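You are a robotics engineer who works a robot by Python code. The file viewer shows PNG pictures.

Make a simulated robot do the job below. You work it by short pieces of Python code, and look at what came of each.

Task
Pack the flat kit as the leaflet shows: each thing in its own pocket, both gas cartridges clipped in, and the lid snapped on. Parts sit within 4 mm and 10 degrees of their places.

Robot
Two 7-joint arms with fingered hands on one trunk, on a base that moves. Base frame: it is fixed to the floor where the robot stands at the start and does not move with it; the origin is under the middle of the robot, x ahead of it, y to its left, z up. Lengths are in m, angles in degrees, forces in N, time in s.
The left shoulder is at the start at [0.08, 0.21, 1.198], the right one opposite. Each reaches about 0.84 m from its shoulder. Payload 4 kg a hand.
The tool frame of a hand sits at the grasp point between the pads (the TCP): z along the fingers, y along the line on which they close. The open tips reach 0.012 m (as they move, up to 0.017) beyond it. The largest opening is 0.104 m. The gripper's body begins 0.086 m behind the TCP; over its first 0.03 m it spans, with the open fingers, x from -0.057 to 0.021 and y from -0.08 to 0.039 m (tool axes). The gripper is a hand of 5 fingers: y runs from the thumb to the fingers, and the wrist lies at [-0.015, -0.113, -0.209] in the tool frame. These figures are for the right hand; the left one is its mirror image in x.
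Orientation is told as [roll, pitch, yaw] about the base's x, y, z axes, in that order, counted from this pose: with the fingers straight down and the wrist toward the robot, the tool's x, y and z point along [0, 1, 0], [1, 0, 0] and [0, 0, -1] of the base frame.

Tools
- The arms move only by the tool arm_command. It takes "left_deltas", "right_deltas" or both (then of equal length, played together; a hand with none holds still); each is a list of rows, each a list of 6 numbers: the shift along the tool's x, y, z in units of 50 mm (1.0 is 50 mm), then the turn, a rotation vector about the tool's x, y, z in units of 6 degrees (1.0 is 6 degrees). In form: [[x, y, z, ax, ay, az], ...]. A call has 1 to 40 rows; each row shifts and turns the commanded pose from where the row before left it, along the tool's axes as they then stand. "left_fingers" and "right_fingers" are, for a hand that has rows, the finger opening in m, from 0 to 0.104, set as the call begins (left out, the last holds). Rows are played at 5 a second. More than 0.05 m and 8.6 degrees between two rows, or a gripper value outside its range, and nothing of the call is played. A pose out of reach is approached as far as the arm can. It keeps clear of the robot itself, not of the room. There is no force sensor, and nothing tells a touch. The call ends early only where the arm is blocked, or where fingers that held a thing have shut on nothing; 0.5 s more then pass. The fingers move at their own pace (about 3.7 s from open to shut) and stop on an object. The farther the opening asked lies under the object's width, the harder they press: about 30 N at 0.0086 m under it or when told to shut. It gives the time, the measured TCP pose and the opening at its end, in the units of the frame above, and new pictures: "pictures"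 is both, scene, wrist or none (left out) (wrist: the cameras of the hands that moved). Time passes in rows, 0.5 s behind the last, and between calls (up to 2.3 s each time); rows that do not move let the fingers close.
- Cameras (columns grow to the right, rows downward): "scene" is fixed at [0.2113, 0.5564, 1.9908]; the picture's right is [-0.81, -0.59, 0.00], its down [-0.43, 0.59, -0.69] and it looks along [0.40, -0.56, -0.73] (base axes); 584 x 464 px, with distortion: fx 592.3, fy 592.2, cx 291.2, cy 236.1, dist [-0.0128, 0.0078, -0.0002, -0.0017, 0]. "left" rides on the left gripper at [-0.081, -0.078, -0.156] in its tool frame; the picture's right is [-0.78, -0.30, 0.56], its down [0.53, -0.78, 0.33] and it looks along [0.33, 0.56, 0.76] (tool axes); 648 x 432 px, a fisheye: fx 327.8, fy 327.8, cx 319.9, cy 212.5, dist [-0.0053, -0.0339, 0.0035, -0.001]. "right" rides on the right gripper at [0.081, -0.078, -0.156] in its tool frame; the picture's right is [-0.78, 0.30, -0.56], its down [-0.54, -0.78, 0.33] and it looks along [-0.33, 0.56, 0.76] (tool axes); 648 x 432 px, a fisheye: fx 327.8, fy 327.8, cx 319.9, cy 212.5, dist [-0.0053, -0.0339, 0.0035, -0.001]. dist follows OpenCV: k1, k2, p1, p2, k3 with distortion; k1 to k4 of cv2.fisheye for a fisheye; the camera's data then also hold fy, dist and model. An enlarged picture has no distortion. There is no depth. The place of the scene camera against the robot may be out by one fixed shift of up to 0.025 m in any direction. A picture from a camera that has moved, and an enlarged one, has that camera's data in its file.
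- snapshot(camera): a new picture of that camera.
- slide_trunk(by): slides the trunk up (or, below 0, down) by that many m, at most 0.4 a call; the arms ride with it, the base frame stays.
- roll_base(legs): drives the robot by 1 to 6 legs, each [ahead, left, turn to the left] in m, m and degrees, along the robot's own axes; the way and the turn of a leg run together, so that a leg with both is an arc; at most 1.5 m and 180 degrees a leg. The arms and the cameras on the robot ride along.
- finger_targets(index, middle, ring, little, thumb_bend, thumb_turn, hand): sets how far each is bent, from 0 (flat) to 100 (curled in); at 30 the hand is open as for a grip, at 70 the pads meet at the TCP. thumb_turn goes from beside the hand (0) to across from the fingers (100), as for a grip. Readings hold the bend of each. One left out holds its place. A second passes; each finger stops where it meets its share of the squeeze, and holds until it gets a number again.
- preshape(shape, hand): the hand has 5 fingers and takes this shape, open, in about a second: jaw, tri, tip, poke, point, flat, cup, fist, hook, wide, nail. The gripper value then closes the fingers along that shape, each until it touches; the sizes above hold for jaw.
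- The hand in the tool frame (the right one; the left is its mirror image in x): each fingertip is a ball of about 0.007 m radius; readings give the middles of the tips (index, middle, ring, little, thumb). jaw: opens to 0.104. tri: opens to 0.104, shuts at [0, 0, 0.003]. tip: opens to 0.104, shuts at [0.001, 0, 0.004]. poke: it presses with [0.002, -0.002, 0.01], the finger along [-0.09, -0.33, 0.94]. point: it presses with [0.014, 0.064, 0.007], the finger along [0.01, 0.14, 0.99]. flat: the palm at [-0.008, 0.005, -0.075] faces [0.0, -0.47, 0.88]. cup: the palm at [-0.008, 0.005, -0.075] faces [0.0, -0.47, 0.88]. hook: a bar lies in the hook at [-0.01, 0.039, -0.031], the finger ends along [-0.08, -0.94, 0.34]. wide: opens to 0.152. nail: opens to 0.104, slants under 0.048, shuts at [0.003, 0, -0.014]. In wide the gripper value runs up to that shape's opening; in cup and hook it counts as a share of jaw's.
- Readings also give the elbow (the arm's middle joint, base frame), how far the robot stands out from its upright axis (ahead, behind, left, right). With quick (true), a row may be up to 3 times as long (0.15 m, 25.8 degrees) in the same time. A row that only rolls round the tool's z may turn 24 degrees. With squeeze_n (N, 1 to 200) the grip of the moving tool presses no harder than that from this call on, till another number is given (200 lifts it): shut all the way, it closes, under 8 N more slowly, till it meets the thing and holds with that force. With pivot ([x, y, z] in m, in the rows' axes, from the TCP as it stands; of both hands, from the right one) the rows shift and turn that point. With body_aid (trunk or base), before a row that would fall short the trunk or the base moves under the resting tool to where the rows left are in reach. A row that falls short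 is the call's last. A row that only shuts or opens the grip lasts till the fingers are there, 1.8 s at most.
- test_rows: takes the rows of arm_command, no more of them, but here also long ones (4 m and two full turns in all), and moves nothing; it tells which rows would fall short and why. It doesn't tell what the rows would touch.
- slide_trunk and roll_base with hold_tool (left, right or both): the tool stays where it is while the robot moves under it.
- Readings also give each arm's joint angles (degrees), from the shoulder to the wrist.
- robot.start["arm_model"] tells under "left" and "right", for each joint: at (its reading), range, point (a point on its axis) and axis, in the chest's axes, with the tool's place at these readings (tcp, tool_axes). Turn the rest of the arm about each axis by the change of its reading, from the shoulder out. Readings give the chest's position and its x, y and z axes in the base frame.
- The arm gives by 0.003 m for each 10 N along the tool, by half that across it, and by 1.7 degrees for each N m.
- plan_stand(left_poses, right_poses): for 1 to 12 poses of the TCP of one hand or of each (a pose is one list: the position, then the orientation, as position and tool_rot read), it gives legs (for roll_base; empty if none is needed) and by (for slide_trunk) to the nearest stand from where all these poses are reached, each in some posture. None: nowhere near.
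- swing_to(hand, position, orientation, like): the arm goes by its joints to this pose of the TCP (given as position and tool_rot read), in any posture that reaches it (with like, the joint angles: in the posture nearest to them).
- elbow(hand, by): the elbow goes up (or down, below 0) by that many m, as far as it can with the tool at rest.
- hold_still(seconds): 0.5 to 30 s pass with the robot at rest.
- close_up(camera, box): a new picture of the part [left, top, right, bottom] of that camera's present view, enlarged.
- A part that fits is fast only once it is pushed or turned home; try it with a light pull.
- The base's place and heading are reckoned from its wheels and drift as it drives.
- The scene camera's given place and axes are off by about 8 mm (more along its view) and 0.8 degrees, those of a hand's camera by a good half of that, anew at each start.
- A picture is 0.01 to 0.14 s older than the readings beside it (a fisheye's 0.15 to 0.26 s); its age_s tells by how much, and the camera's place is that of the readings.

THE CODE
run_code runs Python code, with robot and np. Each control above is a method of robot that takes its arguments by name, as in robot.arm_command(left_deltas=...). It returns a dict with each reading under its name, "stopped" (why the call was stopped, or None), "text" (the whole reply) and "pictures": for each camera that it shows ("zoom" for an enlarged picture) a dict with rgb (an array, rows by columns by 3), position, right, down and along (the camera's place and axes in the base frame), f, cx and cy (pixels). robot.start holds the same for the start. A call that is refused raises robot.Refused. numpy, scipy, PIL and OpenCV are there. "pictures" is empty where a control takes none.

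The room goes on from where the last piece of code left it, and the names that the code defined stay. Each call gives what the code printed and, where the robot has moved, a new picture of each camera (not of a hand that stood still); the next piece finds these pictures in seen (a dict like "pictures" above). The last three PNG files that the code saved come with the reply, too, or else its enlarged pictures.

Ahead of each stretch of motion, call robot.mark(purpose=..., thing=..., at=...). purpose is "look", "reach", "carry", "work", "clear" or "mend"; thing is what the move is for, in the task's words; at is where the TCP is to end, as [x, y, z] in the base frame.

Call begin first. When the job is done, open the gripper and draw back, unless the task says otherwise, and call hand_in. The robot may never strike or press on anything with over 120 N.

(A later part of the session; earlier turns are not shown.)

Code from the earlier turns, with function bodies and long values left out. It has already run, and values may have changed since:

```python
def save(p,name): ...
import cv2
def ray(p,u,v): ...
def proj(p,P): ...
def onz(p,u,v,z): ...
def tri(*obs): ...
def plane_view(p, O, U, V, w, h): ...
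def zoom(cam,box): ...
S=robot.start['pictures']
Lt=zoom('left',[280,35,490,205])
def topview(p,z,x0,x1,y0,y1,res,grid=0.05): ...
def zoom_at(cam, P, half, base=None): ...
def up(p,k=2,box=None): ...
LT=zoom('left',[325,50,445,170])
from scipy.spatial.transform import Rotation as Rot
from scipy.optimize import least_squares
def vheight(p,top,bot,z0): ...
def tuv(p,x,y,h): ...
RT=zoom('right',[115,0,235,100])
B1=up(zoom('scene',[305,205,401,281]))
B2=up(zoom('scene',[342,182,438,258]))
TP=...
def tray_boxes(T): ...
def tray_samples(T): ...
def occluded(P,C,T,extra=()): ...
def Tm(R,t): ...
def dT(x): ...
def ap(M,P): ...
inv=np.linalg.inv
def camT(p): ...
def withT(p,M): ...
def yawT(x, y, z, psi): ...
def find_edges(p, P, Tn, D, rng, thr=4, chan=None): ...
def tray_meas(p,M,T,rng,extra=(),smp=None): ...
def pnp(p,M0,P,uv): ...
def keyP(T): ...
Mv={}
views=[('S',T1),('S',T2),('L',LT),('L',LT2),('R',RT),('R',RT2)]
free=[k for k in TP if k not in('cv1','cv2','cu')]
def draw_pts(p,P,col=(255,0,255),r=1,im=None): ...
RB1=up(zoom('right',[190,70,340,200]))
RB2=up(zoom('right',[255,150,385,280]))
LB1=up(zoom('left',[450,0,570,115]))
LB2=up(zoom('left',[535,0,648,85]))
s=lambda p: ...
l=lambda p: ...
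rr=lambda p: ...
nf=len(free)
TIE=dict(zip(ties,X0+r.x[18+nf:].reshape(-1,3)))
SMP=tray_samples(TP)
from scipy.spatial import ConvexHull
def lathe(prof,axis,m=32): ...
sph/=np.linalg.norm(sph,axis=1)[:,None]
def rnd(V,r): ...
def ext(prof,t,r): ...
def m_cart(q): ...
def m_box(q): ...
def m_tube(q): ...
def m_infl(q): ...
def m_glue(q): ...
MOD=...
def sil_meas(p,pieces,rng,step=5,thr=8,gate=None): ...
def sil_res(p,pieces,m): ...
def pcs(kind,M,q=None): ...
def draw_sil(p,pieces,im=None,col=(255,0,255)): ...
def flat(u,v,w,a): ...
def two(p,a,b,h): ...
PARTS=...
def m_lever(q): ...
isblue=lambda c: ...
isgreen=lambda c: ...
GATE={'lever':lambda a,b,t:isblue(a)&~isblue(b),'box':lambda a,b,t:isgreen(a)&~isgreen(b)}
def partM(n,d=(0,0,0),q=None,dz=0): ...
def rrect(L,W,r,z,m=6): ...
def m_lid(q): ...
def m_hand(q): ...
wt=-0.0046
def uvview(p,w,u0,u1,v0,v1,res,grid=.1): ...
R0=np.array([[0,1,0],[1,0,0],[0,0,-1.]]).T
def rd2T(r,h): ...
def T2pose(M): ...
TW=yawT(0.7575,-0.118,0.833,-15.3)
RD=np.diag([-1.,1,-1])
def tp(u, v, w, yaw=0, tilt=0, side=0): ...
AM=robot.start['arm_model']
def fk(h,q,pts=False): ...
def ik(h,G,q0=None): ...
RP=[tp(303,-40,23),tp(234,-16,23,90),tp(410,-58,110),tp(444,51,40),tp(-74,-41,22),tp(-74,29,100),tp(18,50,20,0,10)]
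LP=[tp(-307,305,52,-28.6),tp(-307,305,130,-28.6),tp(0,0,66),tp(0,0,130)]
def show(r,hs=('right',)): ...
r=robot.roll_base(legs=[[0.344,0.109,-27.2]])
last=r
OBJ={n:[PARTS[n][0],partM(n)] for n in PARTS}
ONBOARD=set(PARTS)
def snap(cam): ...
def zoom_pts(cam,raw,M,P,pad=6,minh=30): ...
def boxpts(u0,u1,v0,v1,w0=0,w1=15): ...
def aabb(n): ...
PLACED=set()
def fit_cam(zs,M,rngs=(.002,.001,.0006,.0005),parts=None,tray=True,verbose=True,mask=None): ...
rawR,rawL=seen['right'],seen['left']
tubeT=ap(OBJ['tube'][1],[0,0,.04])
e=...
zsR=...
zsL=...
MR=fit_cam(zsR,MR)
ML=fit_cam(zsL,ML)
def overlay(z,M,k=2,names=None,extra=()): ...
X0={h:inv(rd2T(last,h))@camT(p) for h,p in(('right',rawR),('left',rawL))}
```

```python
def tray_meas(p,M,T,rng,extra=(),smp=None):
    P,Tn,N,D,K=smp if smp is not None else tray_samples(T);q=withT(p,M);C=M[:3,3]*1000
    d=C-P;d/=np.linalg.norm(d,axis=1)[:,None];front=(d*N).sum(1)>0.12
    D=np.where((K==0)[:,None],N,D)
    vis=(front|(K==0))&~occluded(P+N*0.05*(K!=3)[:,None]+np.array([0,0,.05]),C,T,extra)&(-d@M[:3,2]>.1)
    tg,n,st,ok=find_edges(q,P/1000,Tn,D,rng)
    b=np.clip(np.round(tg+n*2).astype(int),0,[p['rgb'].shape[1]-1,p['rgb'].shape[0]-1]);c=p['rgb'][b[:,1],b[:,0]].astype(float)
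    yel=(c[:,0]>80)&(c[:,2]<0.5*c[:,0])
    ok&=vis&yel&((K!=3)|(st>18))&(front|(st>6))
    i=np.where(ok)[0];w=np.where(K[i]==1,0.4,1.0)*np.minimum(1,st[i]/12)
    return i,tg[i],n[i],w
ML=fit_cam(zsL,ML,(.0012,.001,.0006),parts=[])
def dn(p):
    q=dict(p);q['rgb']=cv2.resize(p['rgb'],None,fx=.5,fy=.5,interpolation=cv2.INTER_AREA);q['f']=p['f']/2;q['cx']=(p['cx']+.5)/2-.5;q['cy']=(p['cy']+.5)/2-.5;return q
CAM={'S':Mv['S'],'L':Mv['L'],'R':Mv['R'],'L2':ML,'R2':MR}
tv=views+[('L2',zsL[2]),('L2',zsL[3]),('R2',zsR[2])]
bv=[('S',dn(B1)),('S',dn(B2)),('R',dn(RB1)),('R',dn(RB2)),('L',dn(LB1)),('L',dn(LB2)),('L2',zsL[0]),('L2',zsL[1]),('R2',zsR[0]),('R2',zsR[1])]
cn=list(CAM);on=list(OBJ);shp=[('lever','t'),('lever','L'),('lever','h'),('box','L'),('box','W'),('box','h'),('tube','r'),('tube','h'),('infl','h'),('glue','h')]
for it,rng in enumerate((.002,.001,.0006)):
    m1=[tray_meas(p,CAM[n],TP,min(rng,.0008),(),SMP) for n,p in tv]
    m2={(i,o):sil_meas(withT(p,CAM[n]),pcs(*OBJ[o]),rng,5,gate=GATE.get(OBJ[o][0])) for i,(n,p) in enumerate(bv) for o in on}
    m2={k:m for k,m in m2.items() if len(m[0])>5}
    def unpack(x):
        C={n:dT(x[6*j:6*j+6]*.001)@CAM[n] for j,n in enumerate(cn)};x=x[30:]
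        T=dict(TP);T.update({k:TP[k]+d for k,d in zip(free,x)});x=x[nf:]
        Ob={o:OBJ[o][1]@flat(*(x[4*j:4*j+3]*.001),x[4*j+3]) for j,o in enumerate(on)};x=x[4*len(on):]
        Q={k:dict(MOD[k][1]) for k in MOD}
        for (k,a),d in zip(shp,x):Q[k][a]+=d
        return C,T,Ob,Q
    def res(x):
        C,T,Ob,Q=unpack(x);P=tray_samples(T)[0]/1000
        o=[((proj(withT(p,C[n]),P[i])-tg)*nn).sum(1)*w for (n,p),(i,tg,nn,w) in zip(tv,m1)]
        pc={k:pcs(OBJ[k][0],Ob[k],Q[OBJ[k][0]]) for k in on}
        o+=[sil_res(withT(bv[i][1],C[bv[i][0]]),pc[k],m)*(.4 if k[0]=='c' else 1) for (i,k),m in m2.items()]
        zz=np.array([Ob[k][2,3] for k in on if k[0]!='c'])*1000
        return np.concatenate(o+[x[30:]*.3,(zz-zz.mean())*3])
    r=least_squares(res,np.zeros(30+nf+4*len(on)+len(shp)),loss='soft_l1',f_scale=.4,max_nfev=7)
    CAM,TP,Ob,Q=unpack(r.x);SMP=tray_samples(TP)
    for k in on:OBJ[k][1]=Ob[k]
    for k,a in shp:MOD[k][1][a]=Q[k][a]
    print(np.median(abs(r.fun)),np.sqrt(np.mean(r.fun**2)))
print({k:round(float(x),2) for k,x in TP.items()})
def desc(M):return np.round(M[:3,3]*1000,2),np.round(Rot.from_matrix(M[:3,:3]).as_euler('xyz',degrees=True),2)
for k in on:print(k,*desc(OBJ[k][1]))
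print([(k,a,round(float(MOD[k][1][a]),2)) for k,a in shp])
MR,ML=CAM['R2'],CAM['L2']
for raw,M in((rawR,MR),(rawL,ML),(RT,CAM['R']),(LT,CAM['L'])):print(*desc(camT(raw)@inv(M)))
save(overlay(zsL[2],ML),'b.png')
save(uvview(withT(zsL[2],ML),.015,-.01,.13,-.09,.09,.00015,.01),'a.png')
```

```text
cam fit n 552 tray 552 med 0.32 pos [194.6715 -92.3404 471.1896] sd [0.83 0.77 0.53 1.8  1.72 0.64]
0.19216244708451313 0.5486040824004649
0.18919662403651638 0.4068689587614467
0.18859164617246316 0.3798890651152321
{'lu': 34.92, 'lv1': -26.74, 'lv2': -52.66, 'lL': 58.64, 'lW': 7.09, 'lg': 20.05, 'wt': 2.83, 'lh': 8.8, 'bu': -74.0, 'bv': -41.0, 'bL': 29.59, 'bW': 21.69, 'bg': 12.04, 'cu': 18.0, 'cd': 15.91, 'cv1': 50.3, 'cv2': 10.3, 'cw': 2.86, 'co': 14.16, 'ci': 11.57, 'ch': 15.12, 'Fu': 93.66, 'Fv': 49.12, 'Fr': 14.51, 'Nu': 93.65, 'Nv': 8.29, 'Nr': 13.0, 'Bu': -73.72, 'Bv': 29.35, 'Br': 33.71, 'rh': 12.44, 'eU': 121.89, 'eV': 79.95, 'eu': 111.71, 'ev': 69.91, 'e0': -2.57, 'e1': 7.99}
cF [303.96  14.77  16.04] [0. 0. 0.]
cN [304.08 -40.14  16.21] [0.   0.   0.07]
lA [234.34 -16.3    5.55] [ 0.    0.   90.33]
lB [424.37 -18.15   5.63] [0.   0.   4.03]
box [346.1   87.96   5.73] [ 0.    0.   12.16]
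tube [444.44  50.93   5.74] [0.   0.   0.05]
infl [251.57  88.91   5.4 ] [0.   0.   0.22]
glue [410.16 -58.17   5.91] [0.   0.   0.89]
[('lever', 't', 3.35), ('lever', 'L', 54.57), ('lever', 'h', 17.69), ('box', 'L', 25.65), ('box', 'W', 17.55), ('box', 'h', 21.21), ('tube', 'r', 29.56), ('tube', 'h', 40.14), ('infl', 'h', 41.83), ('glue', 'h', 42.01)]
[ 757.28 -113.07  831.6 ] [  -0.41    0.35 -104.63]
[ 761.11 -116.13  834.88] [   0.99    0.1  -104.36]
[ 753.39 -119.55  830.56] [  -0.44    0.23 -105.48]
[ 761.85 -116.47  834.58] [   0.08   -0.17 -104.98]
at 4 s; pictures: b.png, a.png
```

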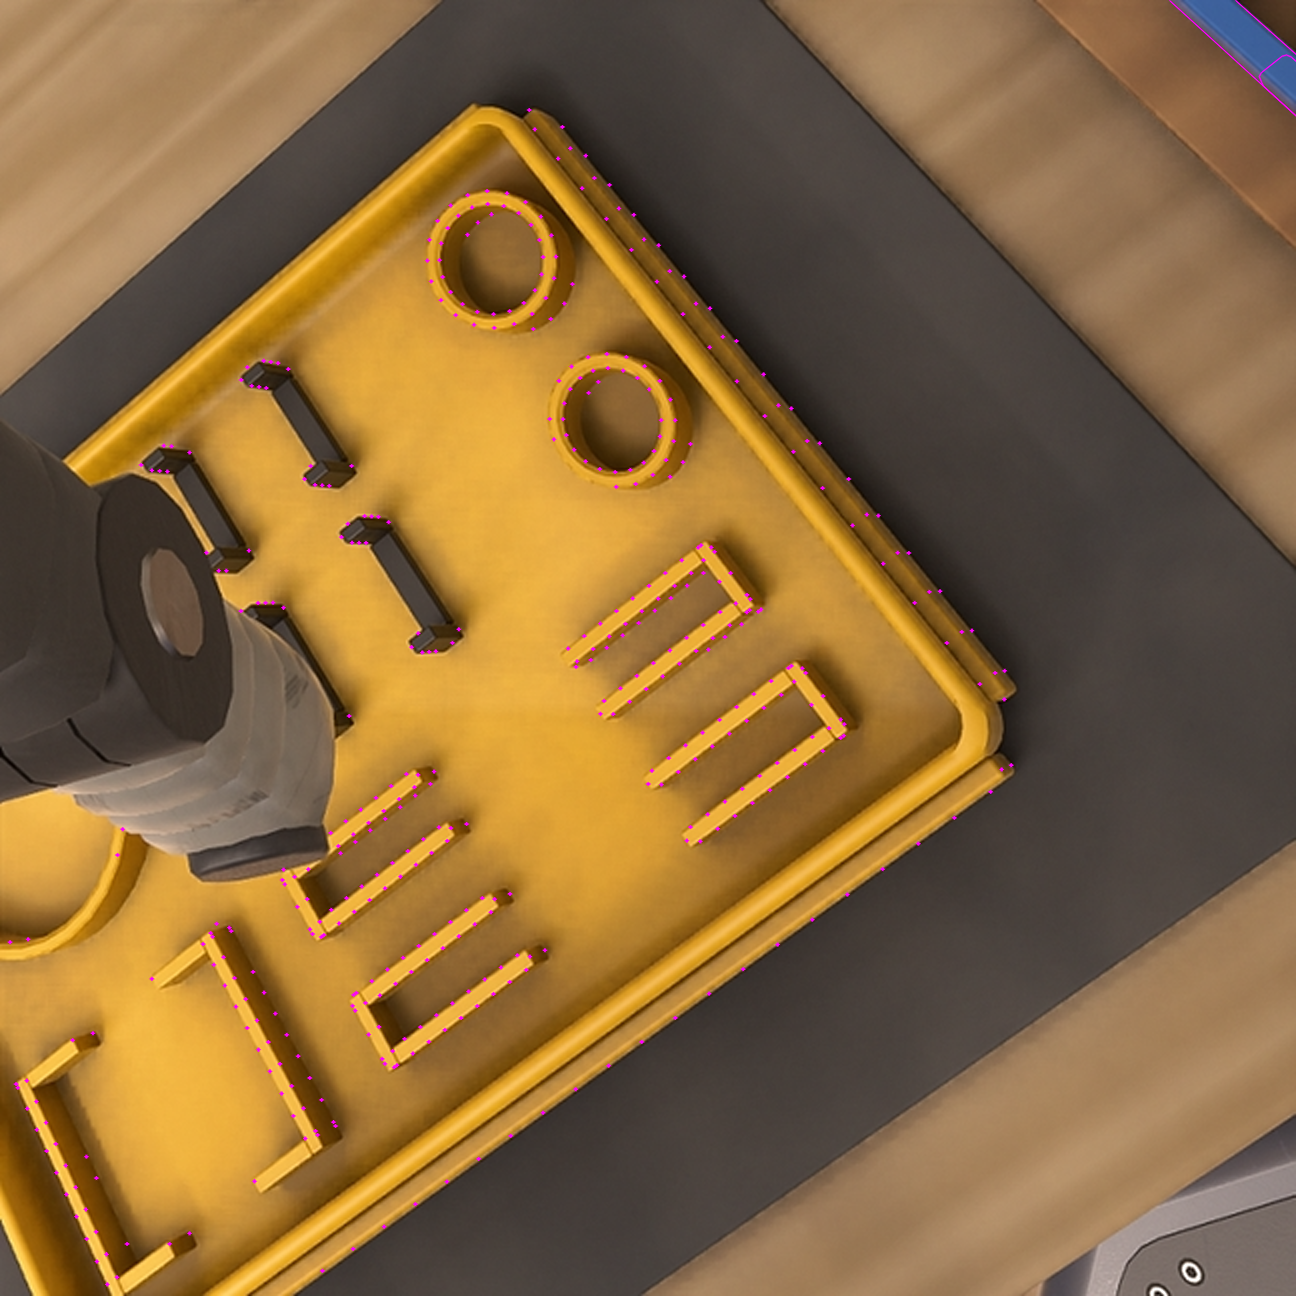

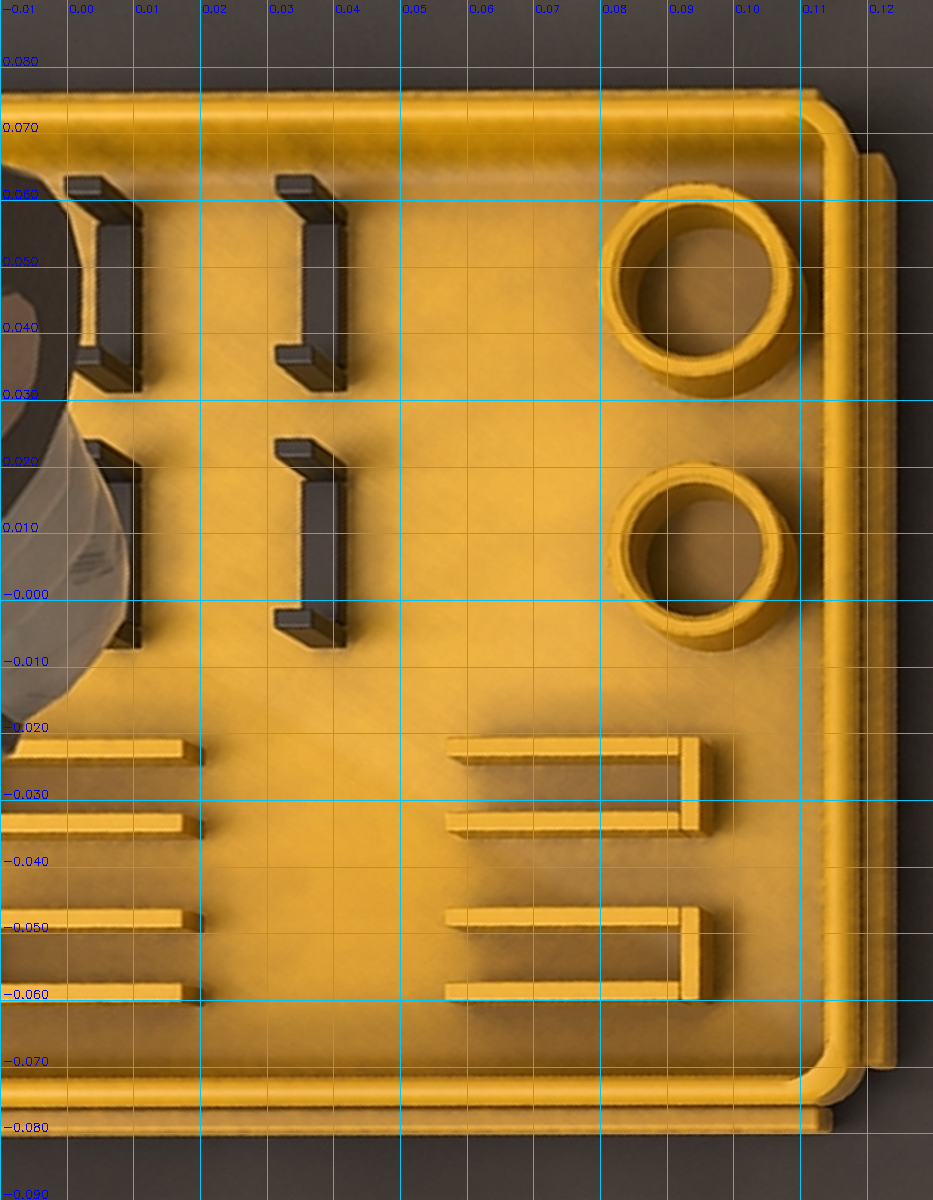

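```python
W=Tm(Rot.from_euler('xyz',[0.05,-0.15,-104.3],degrees=True).as_matrix(),[.7618,-.1164,.8347])
M=inv(W)@camT(rawL)
M=fit_cam(zsL,M,(.002,.0012,.0008,.0006));print(*desc(camT(rawL)@inv(M)))
Mb=fit_cam(zsL,M,(.0012,.0008,.0006),tray=False);print('board only',*desc(camT(rawL)@inv(Mb)))
for i in range(4):
    Mi=fit_cam([zsL[i]],M,(.0012,.0008,.0006));print(i,zsL[i]['f'],zsL[i]['cx'],zsL[i]['cy'],zsL[i]['position'],*desc(camT(zsL[i])@inv(Mi)))
save(overlay(zsL[0],M),'a.png');save(overlay(zsL[3],M),'b.png')
def m_rim(q):return [np.array(sum([rrect(q['U']-2.3+2.3*np.cos(a),q['V']-2.3+2.3*np.cos(a),8,q['h']-2.3+2.3*np.sin(a)) for a in np.linspace(0,np.pi/2,6)],[]))]
q=dict(U=118,V=76,h=16);isy=lambda c:(c[:,0]>100)&(c[:,2]<.5*c[:,0])
vv=[withT(p,CAM[n]) for n,p in tv if n!='L2']
for rng in(.002,.001):
    mm=[]
    for p in vv:
        m=sil_meas(p,[V/1000 for V in m_rim(q)],rng,5,gate=lambda a,b,t:isy(a)&~isy(b));mm.append(m)
    r=least_squares(lambda x:np.concatenate([sil_res(p,[V/1000 for V in m_rim(dict(U=x[0],V=x[0]-42,h=x[1]))],m) for p,m in zip(vv,mm)]),[q['U'],q['h']],loss='cauchy',f_scale=.5)
    q=dict(U=r.x[0],V=r.x[0]-42,h=r.x[1]);print(q,[len(m[0]) for m in mm],np.median(abs(r.fun)))
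```

```text
cam fit n 1742 tray 1056 med 0.24 pos [ 197.0365 -103.5075  467.3863] sd [0.24 0.22 0.16 0.46 0.59 0.17]
[ 760.71 -116.01  834.43] [  -0.3    -0.19 -104.1 ]
cam fit n 687 tray 0 med 0.1 pos [ 197.177  -102.3517  468.1135] sd [0.44 0.53 0.46 0.88 1.26 0.68]
board only [ 760.86 -116.19  833.88] [  -0.14   -0.22 -104.11]
cam fit n 507 tray 89 med 0.14 pos [ 196.4741 -102.3621  467.6227] sd [0.48 0.45 0.38 0.85 1.25 0.48]
0 651.6 -216.8 313.6 [ 0.6151 -0.281   1.303 ] [ 760.75 -116.07  834.67] [  -0.16   -0.13 -104.1 ]
cam fit n 267 tray 0 med 0.1 pos [ 196.8266 -102.1688  467.9833] sd [0.96 1.05 1.05 1.61 2.85 1.51]
1 503.1 -310.8 485.8 [ 0.6151 -0.281   1.303 ] [ 760.91 -116.21  834.2 ] [  -0.11   -0.18 -104.11]
cam fit n 556 tray 556 med 0.24 pos [ 195.7936 -103.2824  468.418 ] sd [0.8  0.53 0.36 1.15 1.67 0.5 ]
2 1055.6 -20.4 -151.1 [ 0.6151 -0.281   1.303 ] [ 760.76 -115.83  834.05] [  -0.27   -0.02 -104.09]
cam fit n 407 tray 407 med 0.21 pos [ 195.5811 -104.3818  468.9864] sd [0.69 0.59 0.42 1.29 1.4  0.6 ]
3 1243.9 206.3 -382.5 [ 0.6151 -0.281   1.303 ] [ 761.04 -115.69  833.46] [  -0.38    0.04 -104.09]
{'U': np.float64(118.22344731759384), 'V': np.float64(76.22344731759384), 'h': np.float64(16.11483996095782)} [63, 130, 109, 152, 99, 121, 90] 0.2911652048779132
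{'U': np.float64(118.34128618695352), 'V': np.float64(76.34128618695352), 'h': np.float64(16.042243708977615)} [65, 131, 109, 149, 97, 59, 91] 0.12245098954645073
at 4 s; pictures: a.png, b.png
```

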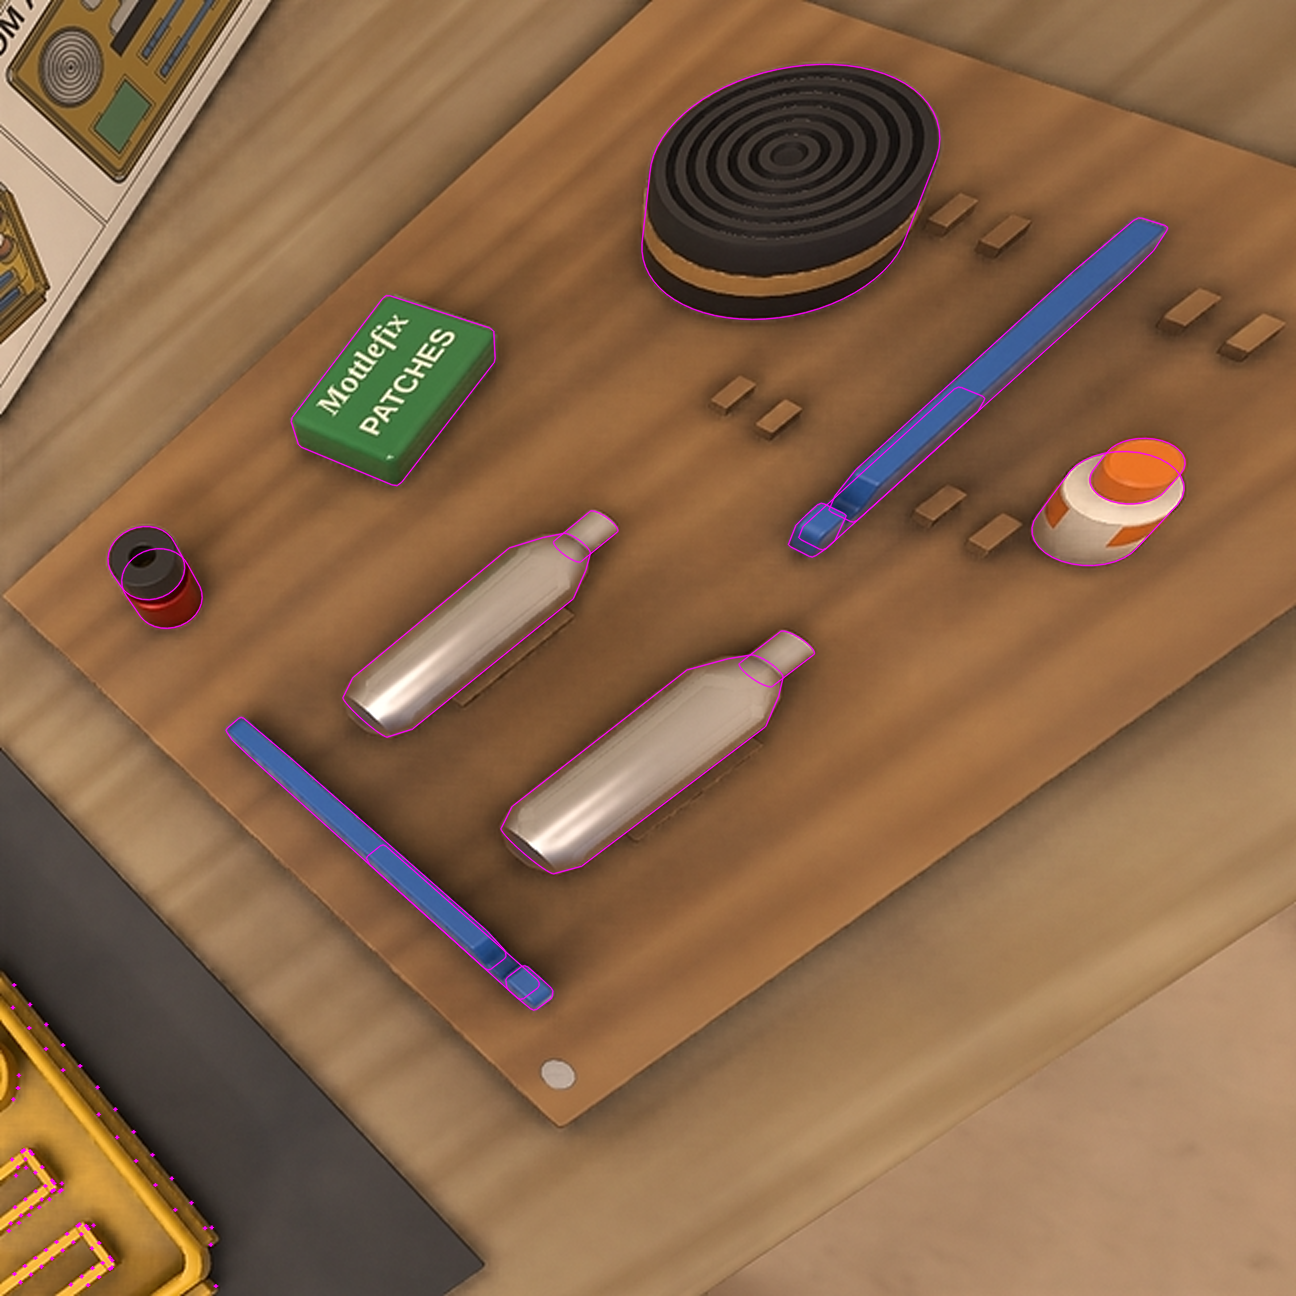

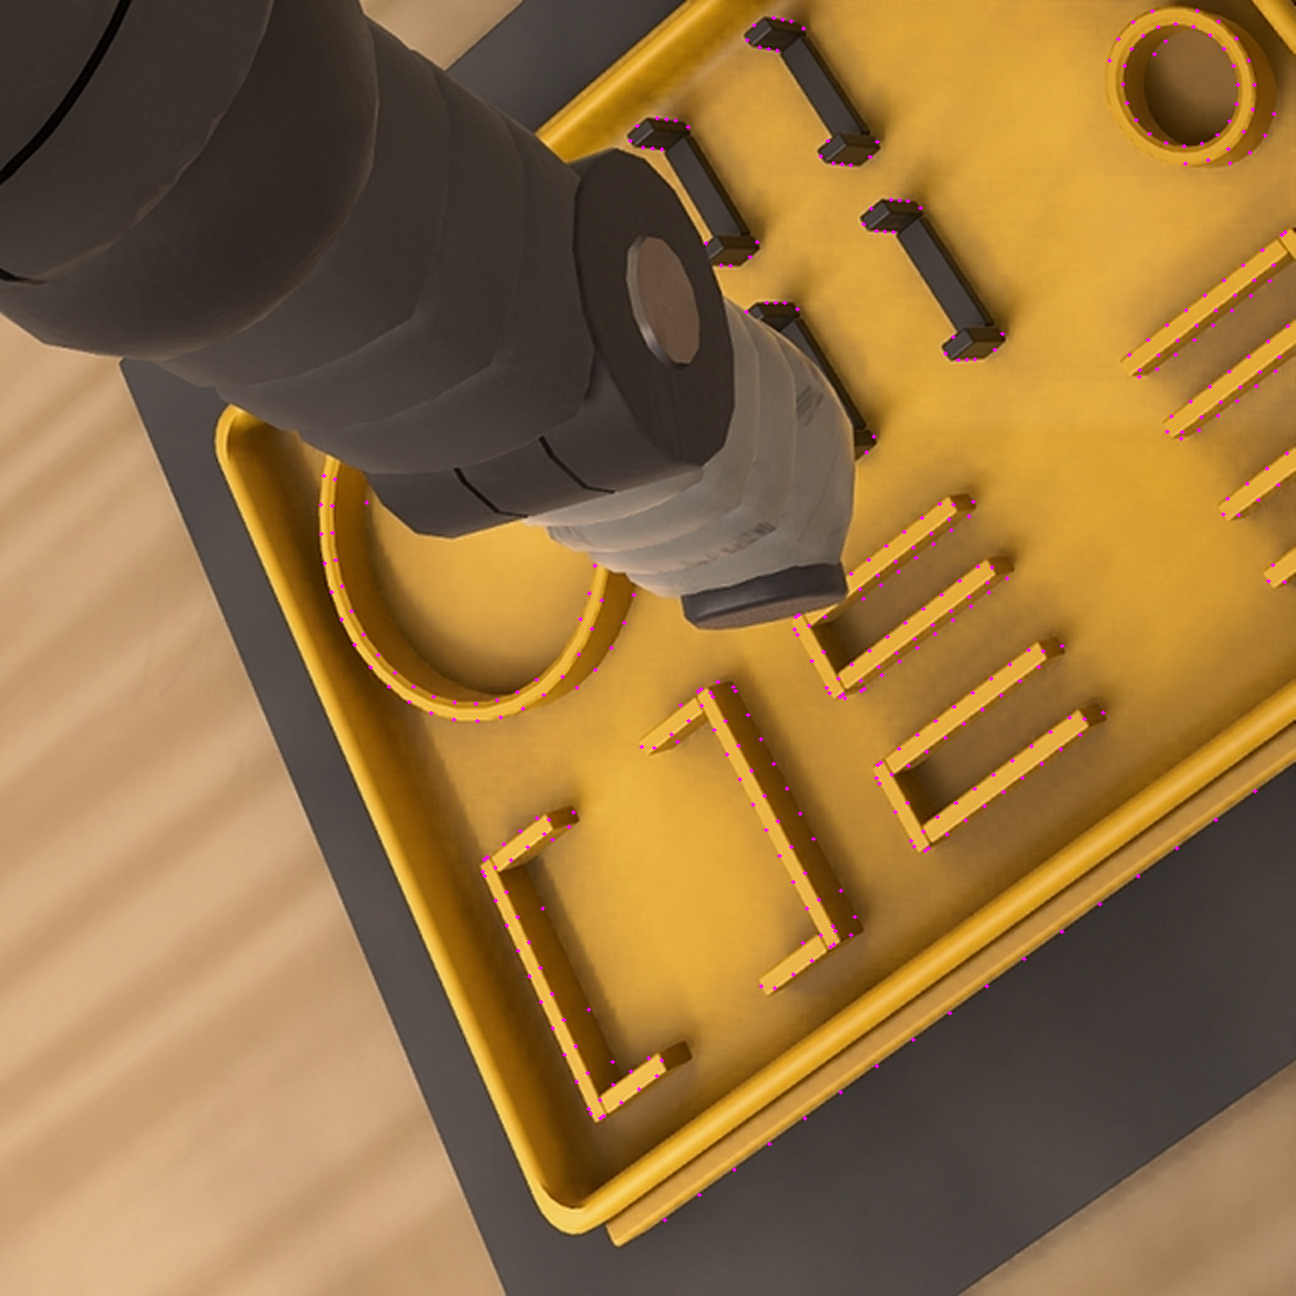

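```python
CAM['L2']=M
_tb=tray_boxes
def tray_boxes(T):
    B=_tb(T);o=[]
    for b in B:
        if b[0]=='o' and b[6]==19:
            b=tuple({77:76.3,72:71.5,118:118.3,113:113.5}.get(abs(x),abs(x))*np.sign(x) if i in(1,2,3,4) else x for i,x in enumerate(b[:6]))+(16,)
        o.append(b)
    return o
for it,rng in enumerate((.001,.0006)):
    m1=[tray_meas(p,CAM[n],TP,min(rng,.0008),(),SMP) for n,p in tv]
    m2={(i,o):sil_meas(withT(p,CAM[n]),pcs(*OBJ[o]),rng,5,gate=GATE.get(OBJ[o][0])) for i,(n,p) in enumerate(bv) for o in on}
    m2={k:m for k,m in m2.items() if len(m[0])>5}
    r=least_squares(res,np.zeros(30+nf+4*len(on)+len(shp)),loss='soft_l1',f_scale=.4,max_nfev=7)
    CAM,TP,Ob,Q=unpack(r.x);SMP=tray_samples(TP)
    for k in on:OBJ[k][1]=Ob[k]
    for k,a in shp:MOD[k][1][a]=Q[k][a]
print(np.median(abs(r.fun)),{k:round(float(x),2) for k,x in TP.items()})
for k in on:print(k,*desc(OBJ[k][1]))
MR,ML=CAM['R2'],CAM['L2']
for raw,M in((rawR,MR),(rawL,ML),(RT,CAM['R']),(LT,CAM['L'])):print(*desc(camT(raw)@inv(M)))
TW=yawT(.759,-.1146,.833,-14.4)
def nomX(h):
    sg=1 if h=='right' else -1
    return camT(dict(position=[.081*sg,-.078,-.156],right=[-.7762,.2982*sg,-.5555*sg],down=[-.5349*sg,-.7779,.3298],along=[-.3338*sg,.5532,.7632]))
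XH={h:nomX(h) for h in('left','right')};TWH={h:TW.copy() for h in XH}
OBS={'right':[(rd2T(last,'right'),MR,1.)],'left':[(rd2T(last,'left'),ML,1.)]}
def lg(M):return np.concatenate([M[:3,3],Rot.from_matrix(M[:3,:3]).as_rotvec()])
def calib(verbose=True):
    global TW
    def un(x):
        W=TW0c@dT(x[:6]);return {'right':W,'left':W@dT(x[18:24])},{'right':nomX('right')@dT(x[6:12]),'left':nomX('left')@dT(x[12:18])}
    def f(x):
        W,X=un(x);o=[x[3:5]/.002,x[6:9]/.004,x[9:12]/.007,x[12:15]/.004,x[15:18]/.007,x[18:21]/.001,x[21:24]/.002]
        for h in OBS:
            for E,M,w in OBS[h]:
                e=lg(inv(E)@W[h]@M@inv(X[h]));o+=[e[:3]/.0006*w,e[3:]/.002*w]
        for h,Pt,Pc,sd in TIPOBS:o.append((ap(X[h],Pc)-Pt)/sd)
        return np.concatenate(o)
    r=least_squares(f,np.zeros(24),x_scale=.001,loss='soft_l1');W,X=un(r.x);TW=W['right'];TWH.update(W);XH.update(X)
    if verbose:
        print('TW',*desc(TW),'dXr',(r.x[6:12]*1000).round(1),'dXl',(r.x[12:18]*1000).round(1),'sd',(np.sqrt(np.diag(inv(r.jac.T@r.jac)))[:3]*1000).round(1))
TW0c=TW.copy();TIPOBS=[];calib()
CMD={h:rd2T(last,h) for h in XH}
def dense(A,wps):
    # wps: (pose in base, speed on the way to it, blend radius at it)
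    Ra=A[:3,:3];k=.33
    X=[np.concatenate([M[:3,3],Rot.from_matrix(M[:3,:3]@Ra.T).as_rotvec()*k]) for M in [A]+[w[0] for w in wps]]
    pts=[X[0]];vs=[wps[0][1]];cur=X[0]
    for i in range(1,len(X)):
        v=wps[i-1][1]
        if i<len(X)-1:
            b=wps[i-1][2];L0=np.linalg.norm(X[i]-cur);L1=np.linalg.norm(X[i+1]-X[i])
            b0,b1=b if isinstance(b,tuple) else (b,b)
            a=X[i]+(cur-X[i])*min(1,b0/max(L0,1e-9));c=X[i]+(X[i+1]-X[i])*min(.5 if i<len(X)-2 else 1,b1/max(L1,1e-9))
        else:a=c=X[i]
        for t in np.linspace(0,1,41)[1:]:pts.append(cur+(a-cur)*t);vs.append(v)
        if i<len(X)-1:
            for t in np.linspace(0,1,31)[1:]:pts.append((1-t)**2*a+2*t*(1-t)*X[i]+t*t*c);vs.append(v+(wps[i][1]-v)*t)
        cur=c
    P=np.array(pts);v=np.array(vs,float);d=np.diff(P,axis=0);ds=np.maximum(np.linalg.norm(d[:,:3],axis=1),np.linalg.norm(d[:,3:],axis=1))+1e-10
    v[0]=v[-1]=.002;acc=.3
    for i in range(len(ds)):v[i+1]=min(v[i+1],np.sqrt(v[i]**2+2*acc*ds[i]))
    for i in range(len(ds))[::-1]:v[i]=min(v[i],np.sqrt(v[i+1]**2+2*acc*ds[i]))
    t=np.concatenate([[0],np.cumsum(2*ds/(v[1:]+v[:-1]))])
    def at(f):
        x=np.array([np.interp(f*t[-1],t,P[:,j]) for j in range(6)]);return Tm(Rot.from_rotvec(x[3:]/k).as_matrix()@Ra,x[:3])
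    return t[-1],at
def mkrows(paths,wait=0,pre=0):
    D={h:dense(CMD[h],[(TWH[h]@w[0],w[1],w[2] if len(w)>2 else .02) for w in W]) for h,W in paths.items()}
    n=max(1,int(np.ceil(max(d[0] for d in D.values())/.2)));rows={};end={}
    for h,(T,at) in D.items():
        Ms=[at(i/n) for i in range(n+1)];end[h]=Ms[-1]
        rows[h+'_deltas']=[[0.]*6]*pre+[(lg(inv(a)@b)/([.05]*3+[np.radians(6)]*3)).tolist() for a,b in zip(Ms,Ms[1:])]+[[0.]*6]*wait
    return rows,end
def go(paths,wait=0,pre=0,test=False,**kw):
    global last
    rows,end=mkrows(paths,wait,pre)
    if test:print(len(next(iter(rows.values()))),robot.test_rows(**rows)['text']);return
    last=robot.arm_command(**rows,**kw);CMD.update(end);show(last,tuple(paths))
    for h in paths:print('   meas-cmd (tool axes, mm/mrad)',(lg(inv(CMD[h])@rd2T(last,h))*1000).round(1))
    if last['stopped']:print(last['text'])
    return last
def cur(h):return inv(TWH[h])@CMD[h]
LW=tp(-225,125,100,-55,25)
Mc=LW@XH['left'];print(Mc[:3,3],proj(withT(rawL,Mc),[[0,0,0],[-.12,-.08,0],[.12,-.08,0],[.3,0,.05],[.42,-.05,.05]]))
P1={'left':[(tp(-150,40,230,-40,15),.22,.12),(LW,.22)],'right':[(tp(302,15,130),.22,.05),(tp(302,15,70),.12)]}
go(P1,test=True)
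```

```text
0.17735375964759365 {'lu': 34.95, 'lv1': -26.75, 'lv2': -52.67, 'lL': 58.66, 'lW': 7.08, 'lg': 20.06, 'wt': 2.83, 'lh': 8.82, 'bu': -74.04, 'bv': -41.16, 'bL': 29.62, 'bW': 21.67, 'bg': 12.07, 'cu': 18.0, 'cd': 15.92, 'cv1': 50.3, 'cv2': 10.3, 'cw': 2.85, 'co': 14.21, 'ci': 11.56, 'ch': 15.13, 'Fu': 93.69, 'Fv': 49.17, 'Fr': 14.54, 'Nu': 93.7, 'Nv': 8.21, 'Nr': 13.01, 'Bu': -73.72, 'Bv': 29.31, 'Br': 33.7, 'rh': 12.44, 'eU': 121.9, 'eV': 79.87, 'eu': 111.72, 'ev': 69.87, 'e0': -2.72, 'e1': 7.92}
cF [304.12  14.99  15.92] [0.   0.   0.07]
cN [304.24 -39.94  16.06] [0.   0.   0.09]
lA [234.4  -16.28   5.53] [ 0.    0.   90.34]
lB [424.56 -18.05   5.62] [0.   0.   4.05]
box [346.24  88.05   5.78] [ 0.    0.   12.37]
tube [444.62  51.04   5.8 ] [ 0.    0.   -0.33]
infl [251.67  88.91   5.41] [0.   0.   0.25]
glue [410.36 -58.03   5.88] [0.   0.   0.89]
[ 757.41 -112.94  831.4 ] [  -0.38    0.34 -104.65]
[ 760.75 -115.96  834.26] [  -0.29   -0.18 -104.11]
[ 753.6  -119.46  830.4 ] [  -0.4     0.24 -105.49]
[ 762.   -116.46  834.45] [   0.11   -0.16 -104.98]
TW [ 760.81 -115.1   832.08] [  -0.05    0.   -104.42] dXr [ 1.4 -3.6  0.7  7.5  6.4 -1. ] dXl [ 1.8  3.1 -0.8  4.6 -6.8  5.4] sd [3.7 4.3 3.3]
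[-0.2925 -0.0211  0.2057] [[559.2407 118.3112]
 [653.6943 197.0627]
 [595.2571  54.004 ]
 [519.1127  -1.6648]
 [532.6775 -21.348 ]]
15 every row is in reach
left fingertips at the last pose, as now bent (base frame): [[0.951, 0.021, 0.956], [0.967, 0.026, 0.955], [0.983, 0.032, 0.959], [0.993, 0.048, 0.975], [0.919, 0.123, 0.907]]
right fingertips at the last pose, as now bent (base frame): [[0.757, -0.419, 0.901], [0.754, -0.435, 0.9], [0.749, -0.452, 0.904], [0.744, -0.466, 0.923], [0.642, -0.395, 0.902]]
at 4 s; pictures: scene
```

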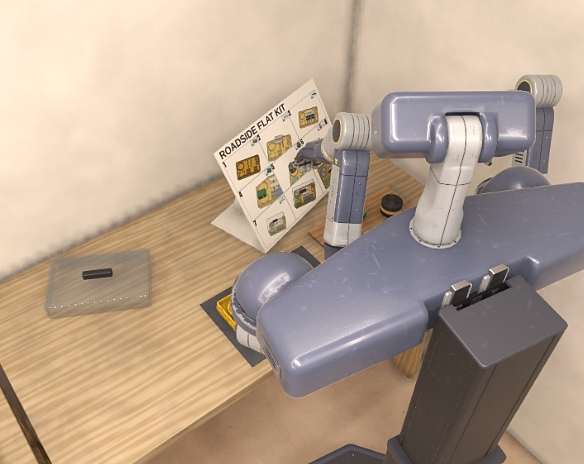

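```python
LW=tp(-195,120,115,-68,32)
Mc=LW@XH['left'];print(Mc[:3,3],proj(withT(rawL,Mc),[[0,0,0],[-.12,-.08,0],[-.12,.08,0],[.12,-.08,0],[.3,0,.08],[.42,-.05,.08]]))
P1={'left':[(tp(-150,40,230,-48,20),.22,.12),(LW,.22)],'right':[(tp(302,15,130,0,10),.22,.05),(tp(302,15,68,0,10),.12)]}
rows,_=mkrows(P1);t=robot.test_rows(**rows)['text'];print(t)
if t.startswith('every row'):
    robot.mark(purpose='reach',thing='gas cartridge',at=ap(TW,[.303,.015,.024]).tolist())
    r=robot.preshape(shape='tip',hand='right');show(r)
    go(P1,right_fingers=0.036,wait=1);print(last['left_elbow'],last['right_elbow'],last['chest position'])
```

```text
[-0.3046 -0.0116  0.203 ] [[531.9613 161.0004]
 [635.213  210.3175]
 [468.0453 270.9528]
 [561.4861  92.616 ]
 [474.5536  38.4934]
 [487.9789  18.507 ]]
every row is in reach
left fingertips at the last pose, as now bent (base frame): [[0.926, -0.006, 0.977], [0.943, -0.005, 0.977], [0.959, -0.001, 0.981], [0.973, 0.013, 0.995], [0.919, 0.094, 0.916]]
right fingertips at the last pose, as now bent (base frame): [[0.756, -0.419, 0.909], [0.753, -0.435, 0.908], [0.748, -0.452, 0.912], [0.74, -0.465, 0.93], [0.643, -0.396, 0.889]]
t 5.4 stopped None
right uvw [ 488.8 -114.4  304.9] tilt,side,yaw [ -0.05   0.01 -11.98] w 0.1031 tip bend [31.0, 92.0, 93.0, 92.0, 30.0, 97.0] q [62.6, 52.0, -17.7, 103.3, 45.9, -115.5, -13.5]
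   tips [[1.3, 58.0, 3.6], [-9.6, -3.2, -45.7], [-25.5, -7.3, -51.8], [-36.6, -8.7, -54.9], [-0.5, -59.7, 2.0]]
t 9.5 stopped None
left uvw [-198.4  119.6  115. ] tilt,side,yaw [ 32.12  -0.04 -67.93] w 0.1038 jaw bend [30.0, 30.0, 30.0, 30.0, 30.0, 97.0] q [7.1, 31.4, 47.4, 74.4, 47.3, -109.6, -90.7]
   tips [[-5.5, 57.6, 3.1], [11.8, 58.9, 4.0], [28.0, 60.0, -0.2], [43.7, 57.0, -18.7], [-0.1, -58.1, 2.3]]
right uvw [301.5  13.4  70. ] tilt,side,yaw [9.95 0.1  0.14] w 0.0372 tip bend [55.0, 93.0, 95.0, 96.0, 55.0, 100.0] q [59.0, 8.7, -49.1, 102.2, 23.3, -63.5, -21.6]
   tips [[-0.1, 24.8, 4.0], [-9.0, -3.0, -47.5], [-24.6, -6.5, -56.8], [-36.8, -7.6, -61.5], [0.3, -26.3, 3.1]]
   meas-cmd (tool axes, mm/mrad) [ 0.7 -2.7 -1.8 -2.1  0.6 -0.5]
   meas-cmd (tool axes, mm/mrad) [ 0.5 -1.2 -2.3  0.8  2.1 -2.1]
[0.6454, 0.1163, 1.0137] [0.3201, -0.2308, 0.9798] [0.3548, 0.0246, 1.2773]
at 9 s; pictures: scene, right, left
```

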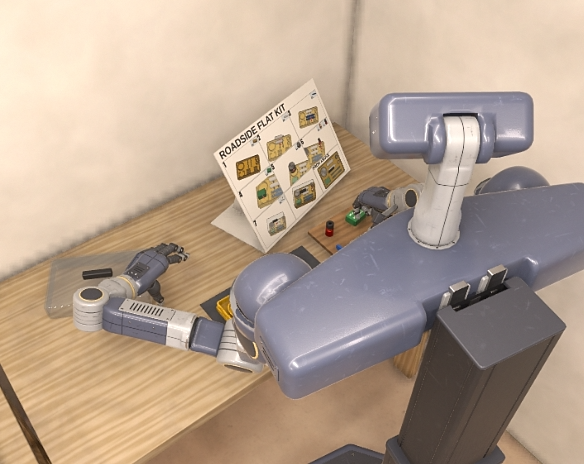

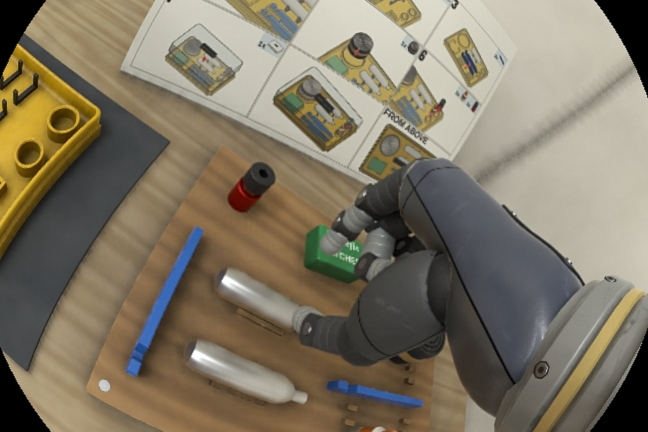

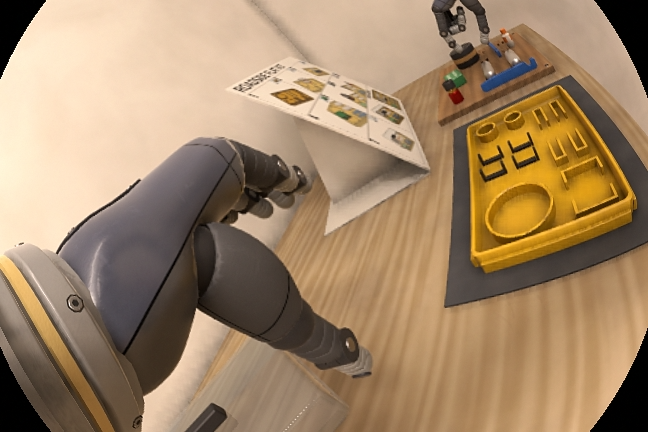

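```python
REG=[boxpts(220,330,-80,110,5,45),boxpts(320,490,-80,110,5,45),boxpts(0,125,-80,0),boxpts(0,125,0,80),boxpts(-125,0,-80,0),boxpts(-125,0,0,80)]
def coarse(raw,M,regs=None):
    # search small shifts of the camera so the model edges meet the picture's edges
    g=cv2.GaussianBlur(raw['rgb'].astype(np.float32),(0,0),1.0);gx=cv2.Sobel(g,cv2.CV_32F,1,0)/8;gy=cv2.Sobel(g,cv2.CV_32F,0,1)/8
    P,Tn,N,D,K=SMP;C=M[:3,3]*1000;d=C-P;d/=np.linalg.norm(d,axis=1)[:,None];q=withT(raw,M)
    vis=((d*N).sum(1)>.12)&~occluded(P+N*.05*(K!=3)[:,None]+[0,0,.05],C,TP,[aabb(n) for n in PLACED])&(K!=1)
    P,Tn,D=P[vis]/1000,Tn[vis],D[vis];a=proj(q,P);t=proj(q,P+Tn*1e-4)-a;t/=np.linalg.norm(t,axis=1)[:,None];n=np.stack([-t[:,1],t[:,0]],1)
    n*=-np.sign(((proj(q,P+D*1e-4)-a)*n).sum(1))[:,None];pol=np.ones(len(P),bool)
    for o in ONBOARD:
        for V in pcs(*OBJ[o])[::2] if o[0]=='l' else pcs(*OBJ[o]):
            uv=proj(q,V);h=ConvexHull(uv).vertices
            for i,j in zip(h,np.roll(h,-1)):
                L=np.linalg.norm(uv[j]-uv[i]);m=int(L/2+.7)
                if m:
                    e=(uv[j]-uv[i])/L;P=np.vstack([P,V[i]+(V[j]-V[i])*((np.arange(m)+.5)/m)[:,None]]);n=np.vstack([n,[[e[1],-e[0]]]*m]);pol=np.append(pol,[False]*m)
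    def score(x):
        Mx=M.copy();Mx[:3,3]+=x;a=proj(withT(raw,Mx),P).astype(np.float32)[None]
        G=cv2.remap(gx,a,None,cv2.INTER_LINEAR)[0]*n[:,:1]+cv2.remap(gy,a,None,cv2.INTER_LINEAR)[0]*n[:,1:]
        return np.where(pol,np.clip(G[:,:2].mean(1),-20,20),np.minimum(np.linalg.norm(G,axis=1),25)).sum()
    best=np.zeros(3)
    for st,k in((.0012,5),(.0004,2)):
        c=[best+np.array([i,j,l_])*st for i in range(-k,k+1) for j in range(-k,k+1) for l_ in range(-k,k+1)];best=c[int(np.argmax([score(x) for x in c]))]
    Mx=M.copy();Mx[:3,3]+=best;return Mx
RAW={};MC={};ZS={}
def locate(h,regs=None,add=True,M=None,co=True,**kw):
    raw=snap(h);E=rd2T(last,h);Mp=inv(TWH[h])@E@XH[h];M=Mp if M is None else M
    if co:M=coarse(raw,M)
    zs=[z for z in[zoom_pts(h,raw,M,REG[i]) for i in(range(6) if regs is None else regs)] if z is not None]
    M=fit_cam(zs,M,(.0012,.0008,.0005),**kw);RAW[h]=raw;MC[h]=M;ZS[h]=zs
    if add:
        OBS[h].append((E,M,.75));OBS[h].append((camT(raw)@inv(nomX(h)),M,.75));calib()
    print('tool by vision',*tdesc(tool(h)),' cmd',*tdesc(cur(h)))
    return M
def tool(h):return MC[h]@inv(XH[h])
def tdesc(M):return np.round(M[:3,3]*1000,2),np.round(Rot.from_matrix(M[:3,:3]@RD).as_euler('xyz',degrees=True),2)
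def virt(z,M,P,half,size=900,upv=(0,0,1)):
    a=np.array(P)-M[:3,3];d=np.linalg.norm(a);a/=d;r_=np.cross(a,upv);r_/=np.linalg.norm(r_);dn_=np.cross(a,r_);f=size/2*d/half
    im=plane_view(withT(z,M),M[:3,3]+a-(r_+dn_)*size/2/f,r_/f,dn_/f,size,size)
    return dict(rgb=im,position=M[:3,3].copy(),right=r_,down=dn_,along=a,f=f,cx=size/2,cy=size/2)
def look(h,Pmm,half,size=900):
    P=np.array(Pmm)/1000;half/=1000;M=MC[h];z=zoom_pts(h,RAW[h],M,P+sph*half*1.15,0,12);return virt(z,M,P,half,size)
ball=np.array([[np.cos(a)*np.cos(b),np.sin(a)*np.cos(b),np.sin(b)] for a in np.arange(0,6.28,.3) for b in np.arange(-1.5,1.6,.3)])
def tips(h):return ap(tool(h),last[h+'_fingertips'])
def tipballs(h):return [c+ball*.007 for c in tips(h)]
locate('right',[0,1,3]);locate('left')
v1=look('left',[302,15,60],70);save(draw_sil(v1,tipballs('right')),'a.png')
v2=look('right',[302,15,68],45);save(draw_sil(v2,tipballs('right')),'b.png')
save(overlay(ZS['right'][0],MC['right'],1),'c.png')
```

```text
cam fit n 927 tray 252 med 0.22 pos [219.9304 -83.9859 211.8846] sd [0.07 0.11 0.05 0.47 0.34 0.21]
TW [ 758.08 -116.54  830.24] [  -0.09    0.03 -104.23] dXr [ 2.1 -1.9  3.5  7.1  4.  -5.4] dXl [ 5.   2.9 -0.8  2.4 -7.5  3.3] sd [3.6 3.  3.4]
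tool by vision [299.26  15.69  71.97] [ 9.98 -0.05  0.  ]  cmd [299.95  16.22  69.97] [10.03 -0.02 -0.2 ]
cam fit n 2371 tray 1270 med 0.33 pos [-302.0137   -7.351   204.7482] sd [0.06 0.05 0.05 0.1  0.18 0.17]
TW [ 760.39 -112.28  827.81] [  -0.16    0.05 -104.16] dXr [-2.4 -4.5  4.6  6.9  2.7 -6.3] dXl [ 2.   4.7  3.8 -2.3 -5.6  4.3] sd [1.8 1.7 3.4]
tool by vision [-194.25  121.15  120.37] [ 32.16   0.2  -68.11]  cmd [-191.63  121.46  119.55] [ 32.1    0.14 -68.25]
at 9 s; pictures: a.png, b.png, c.png
```

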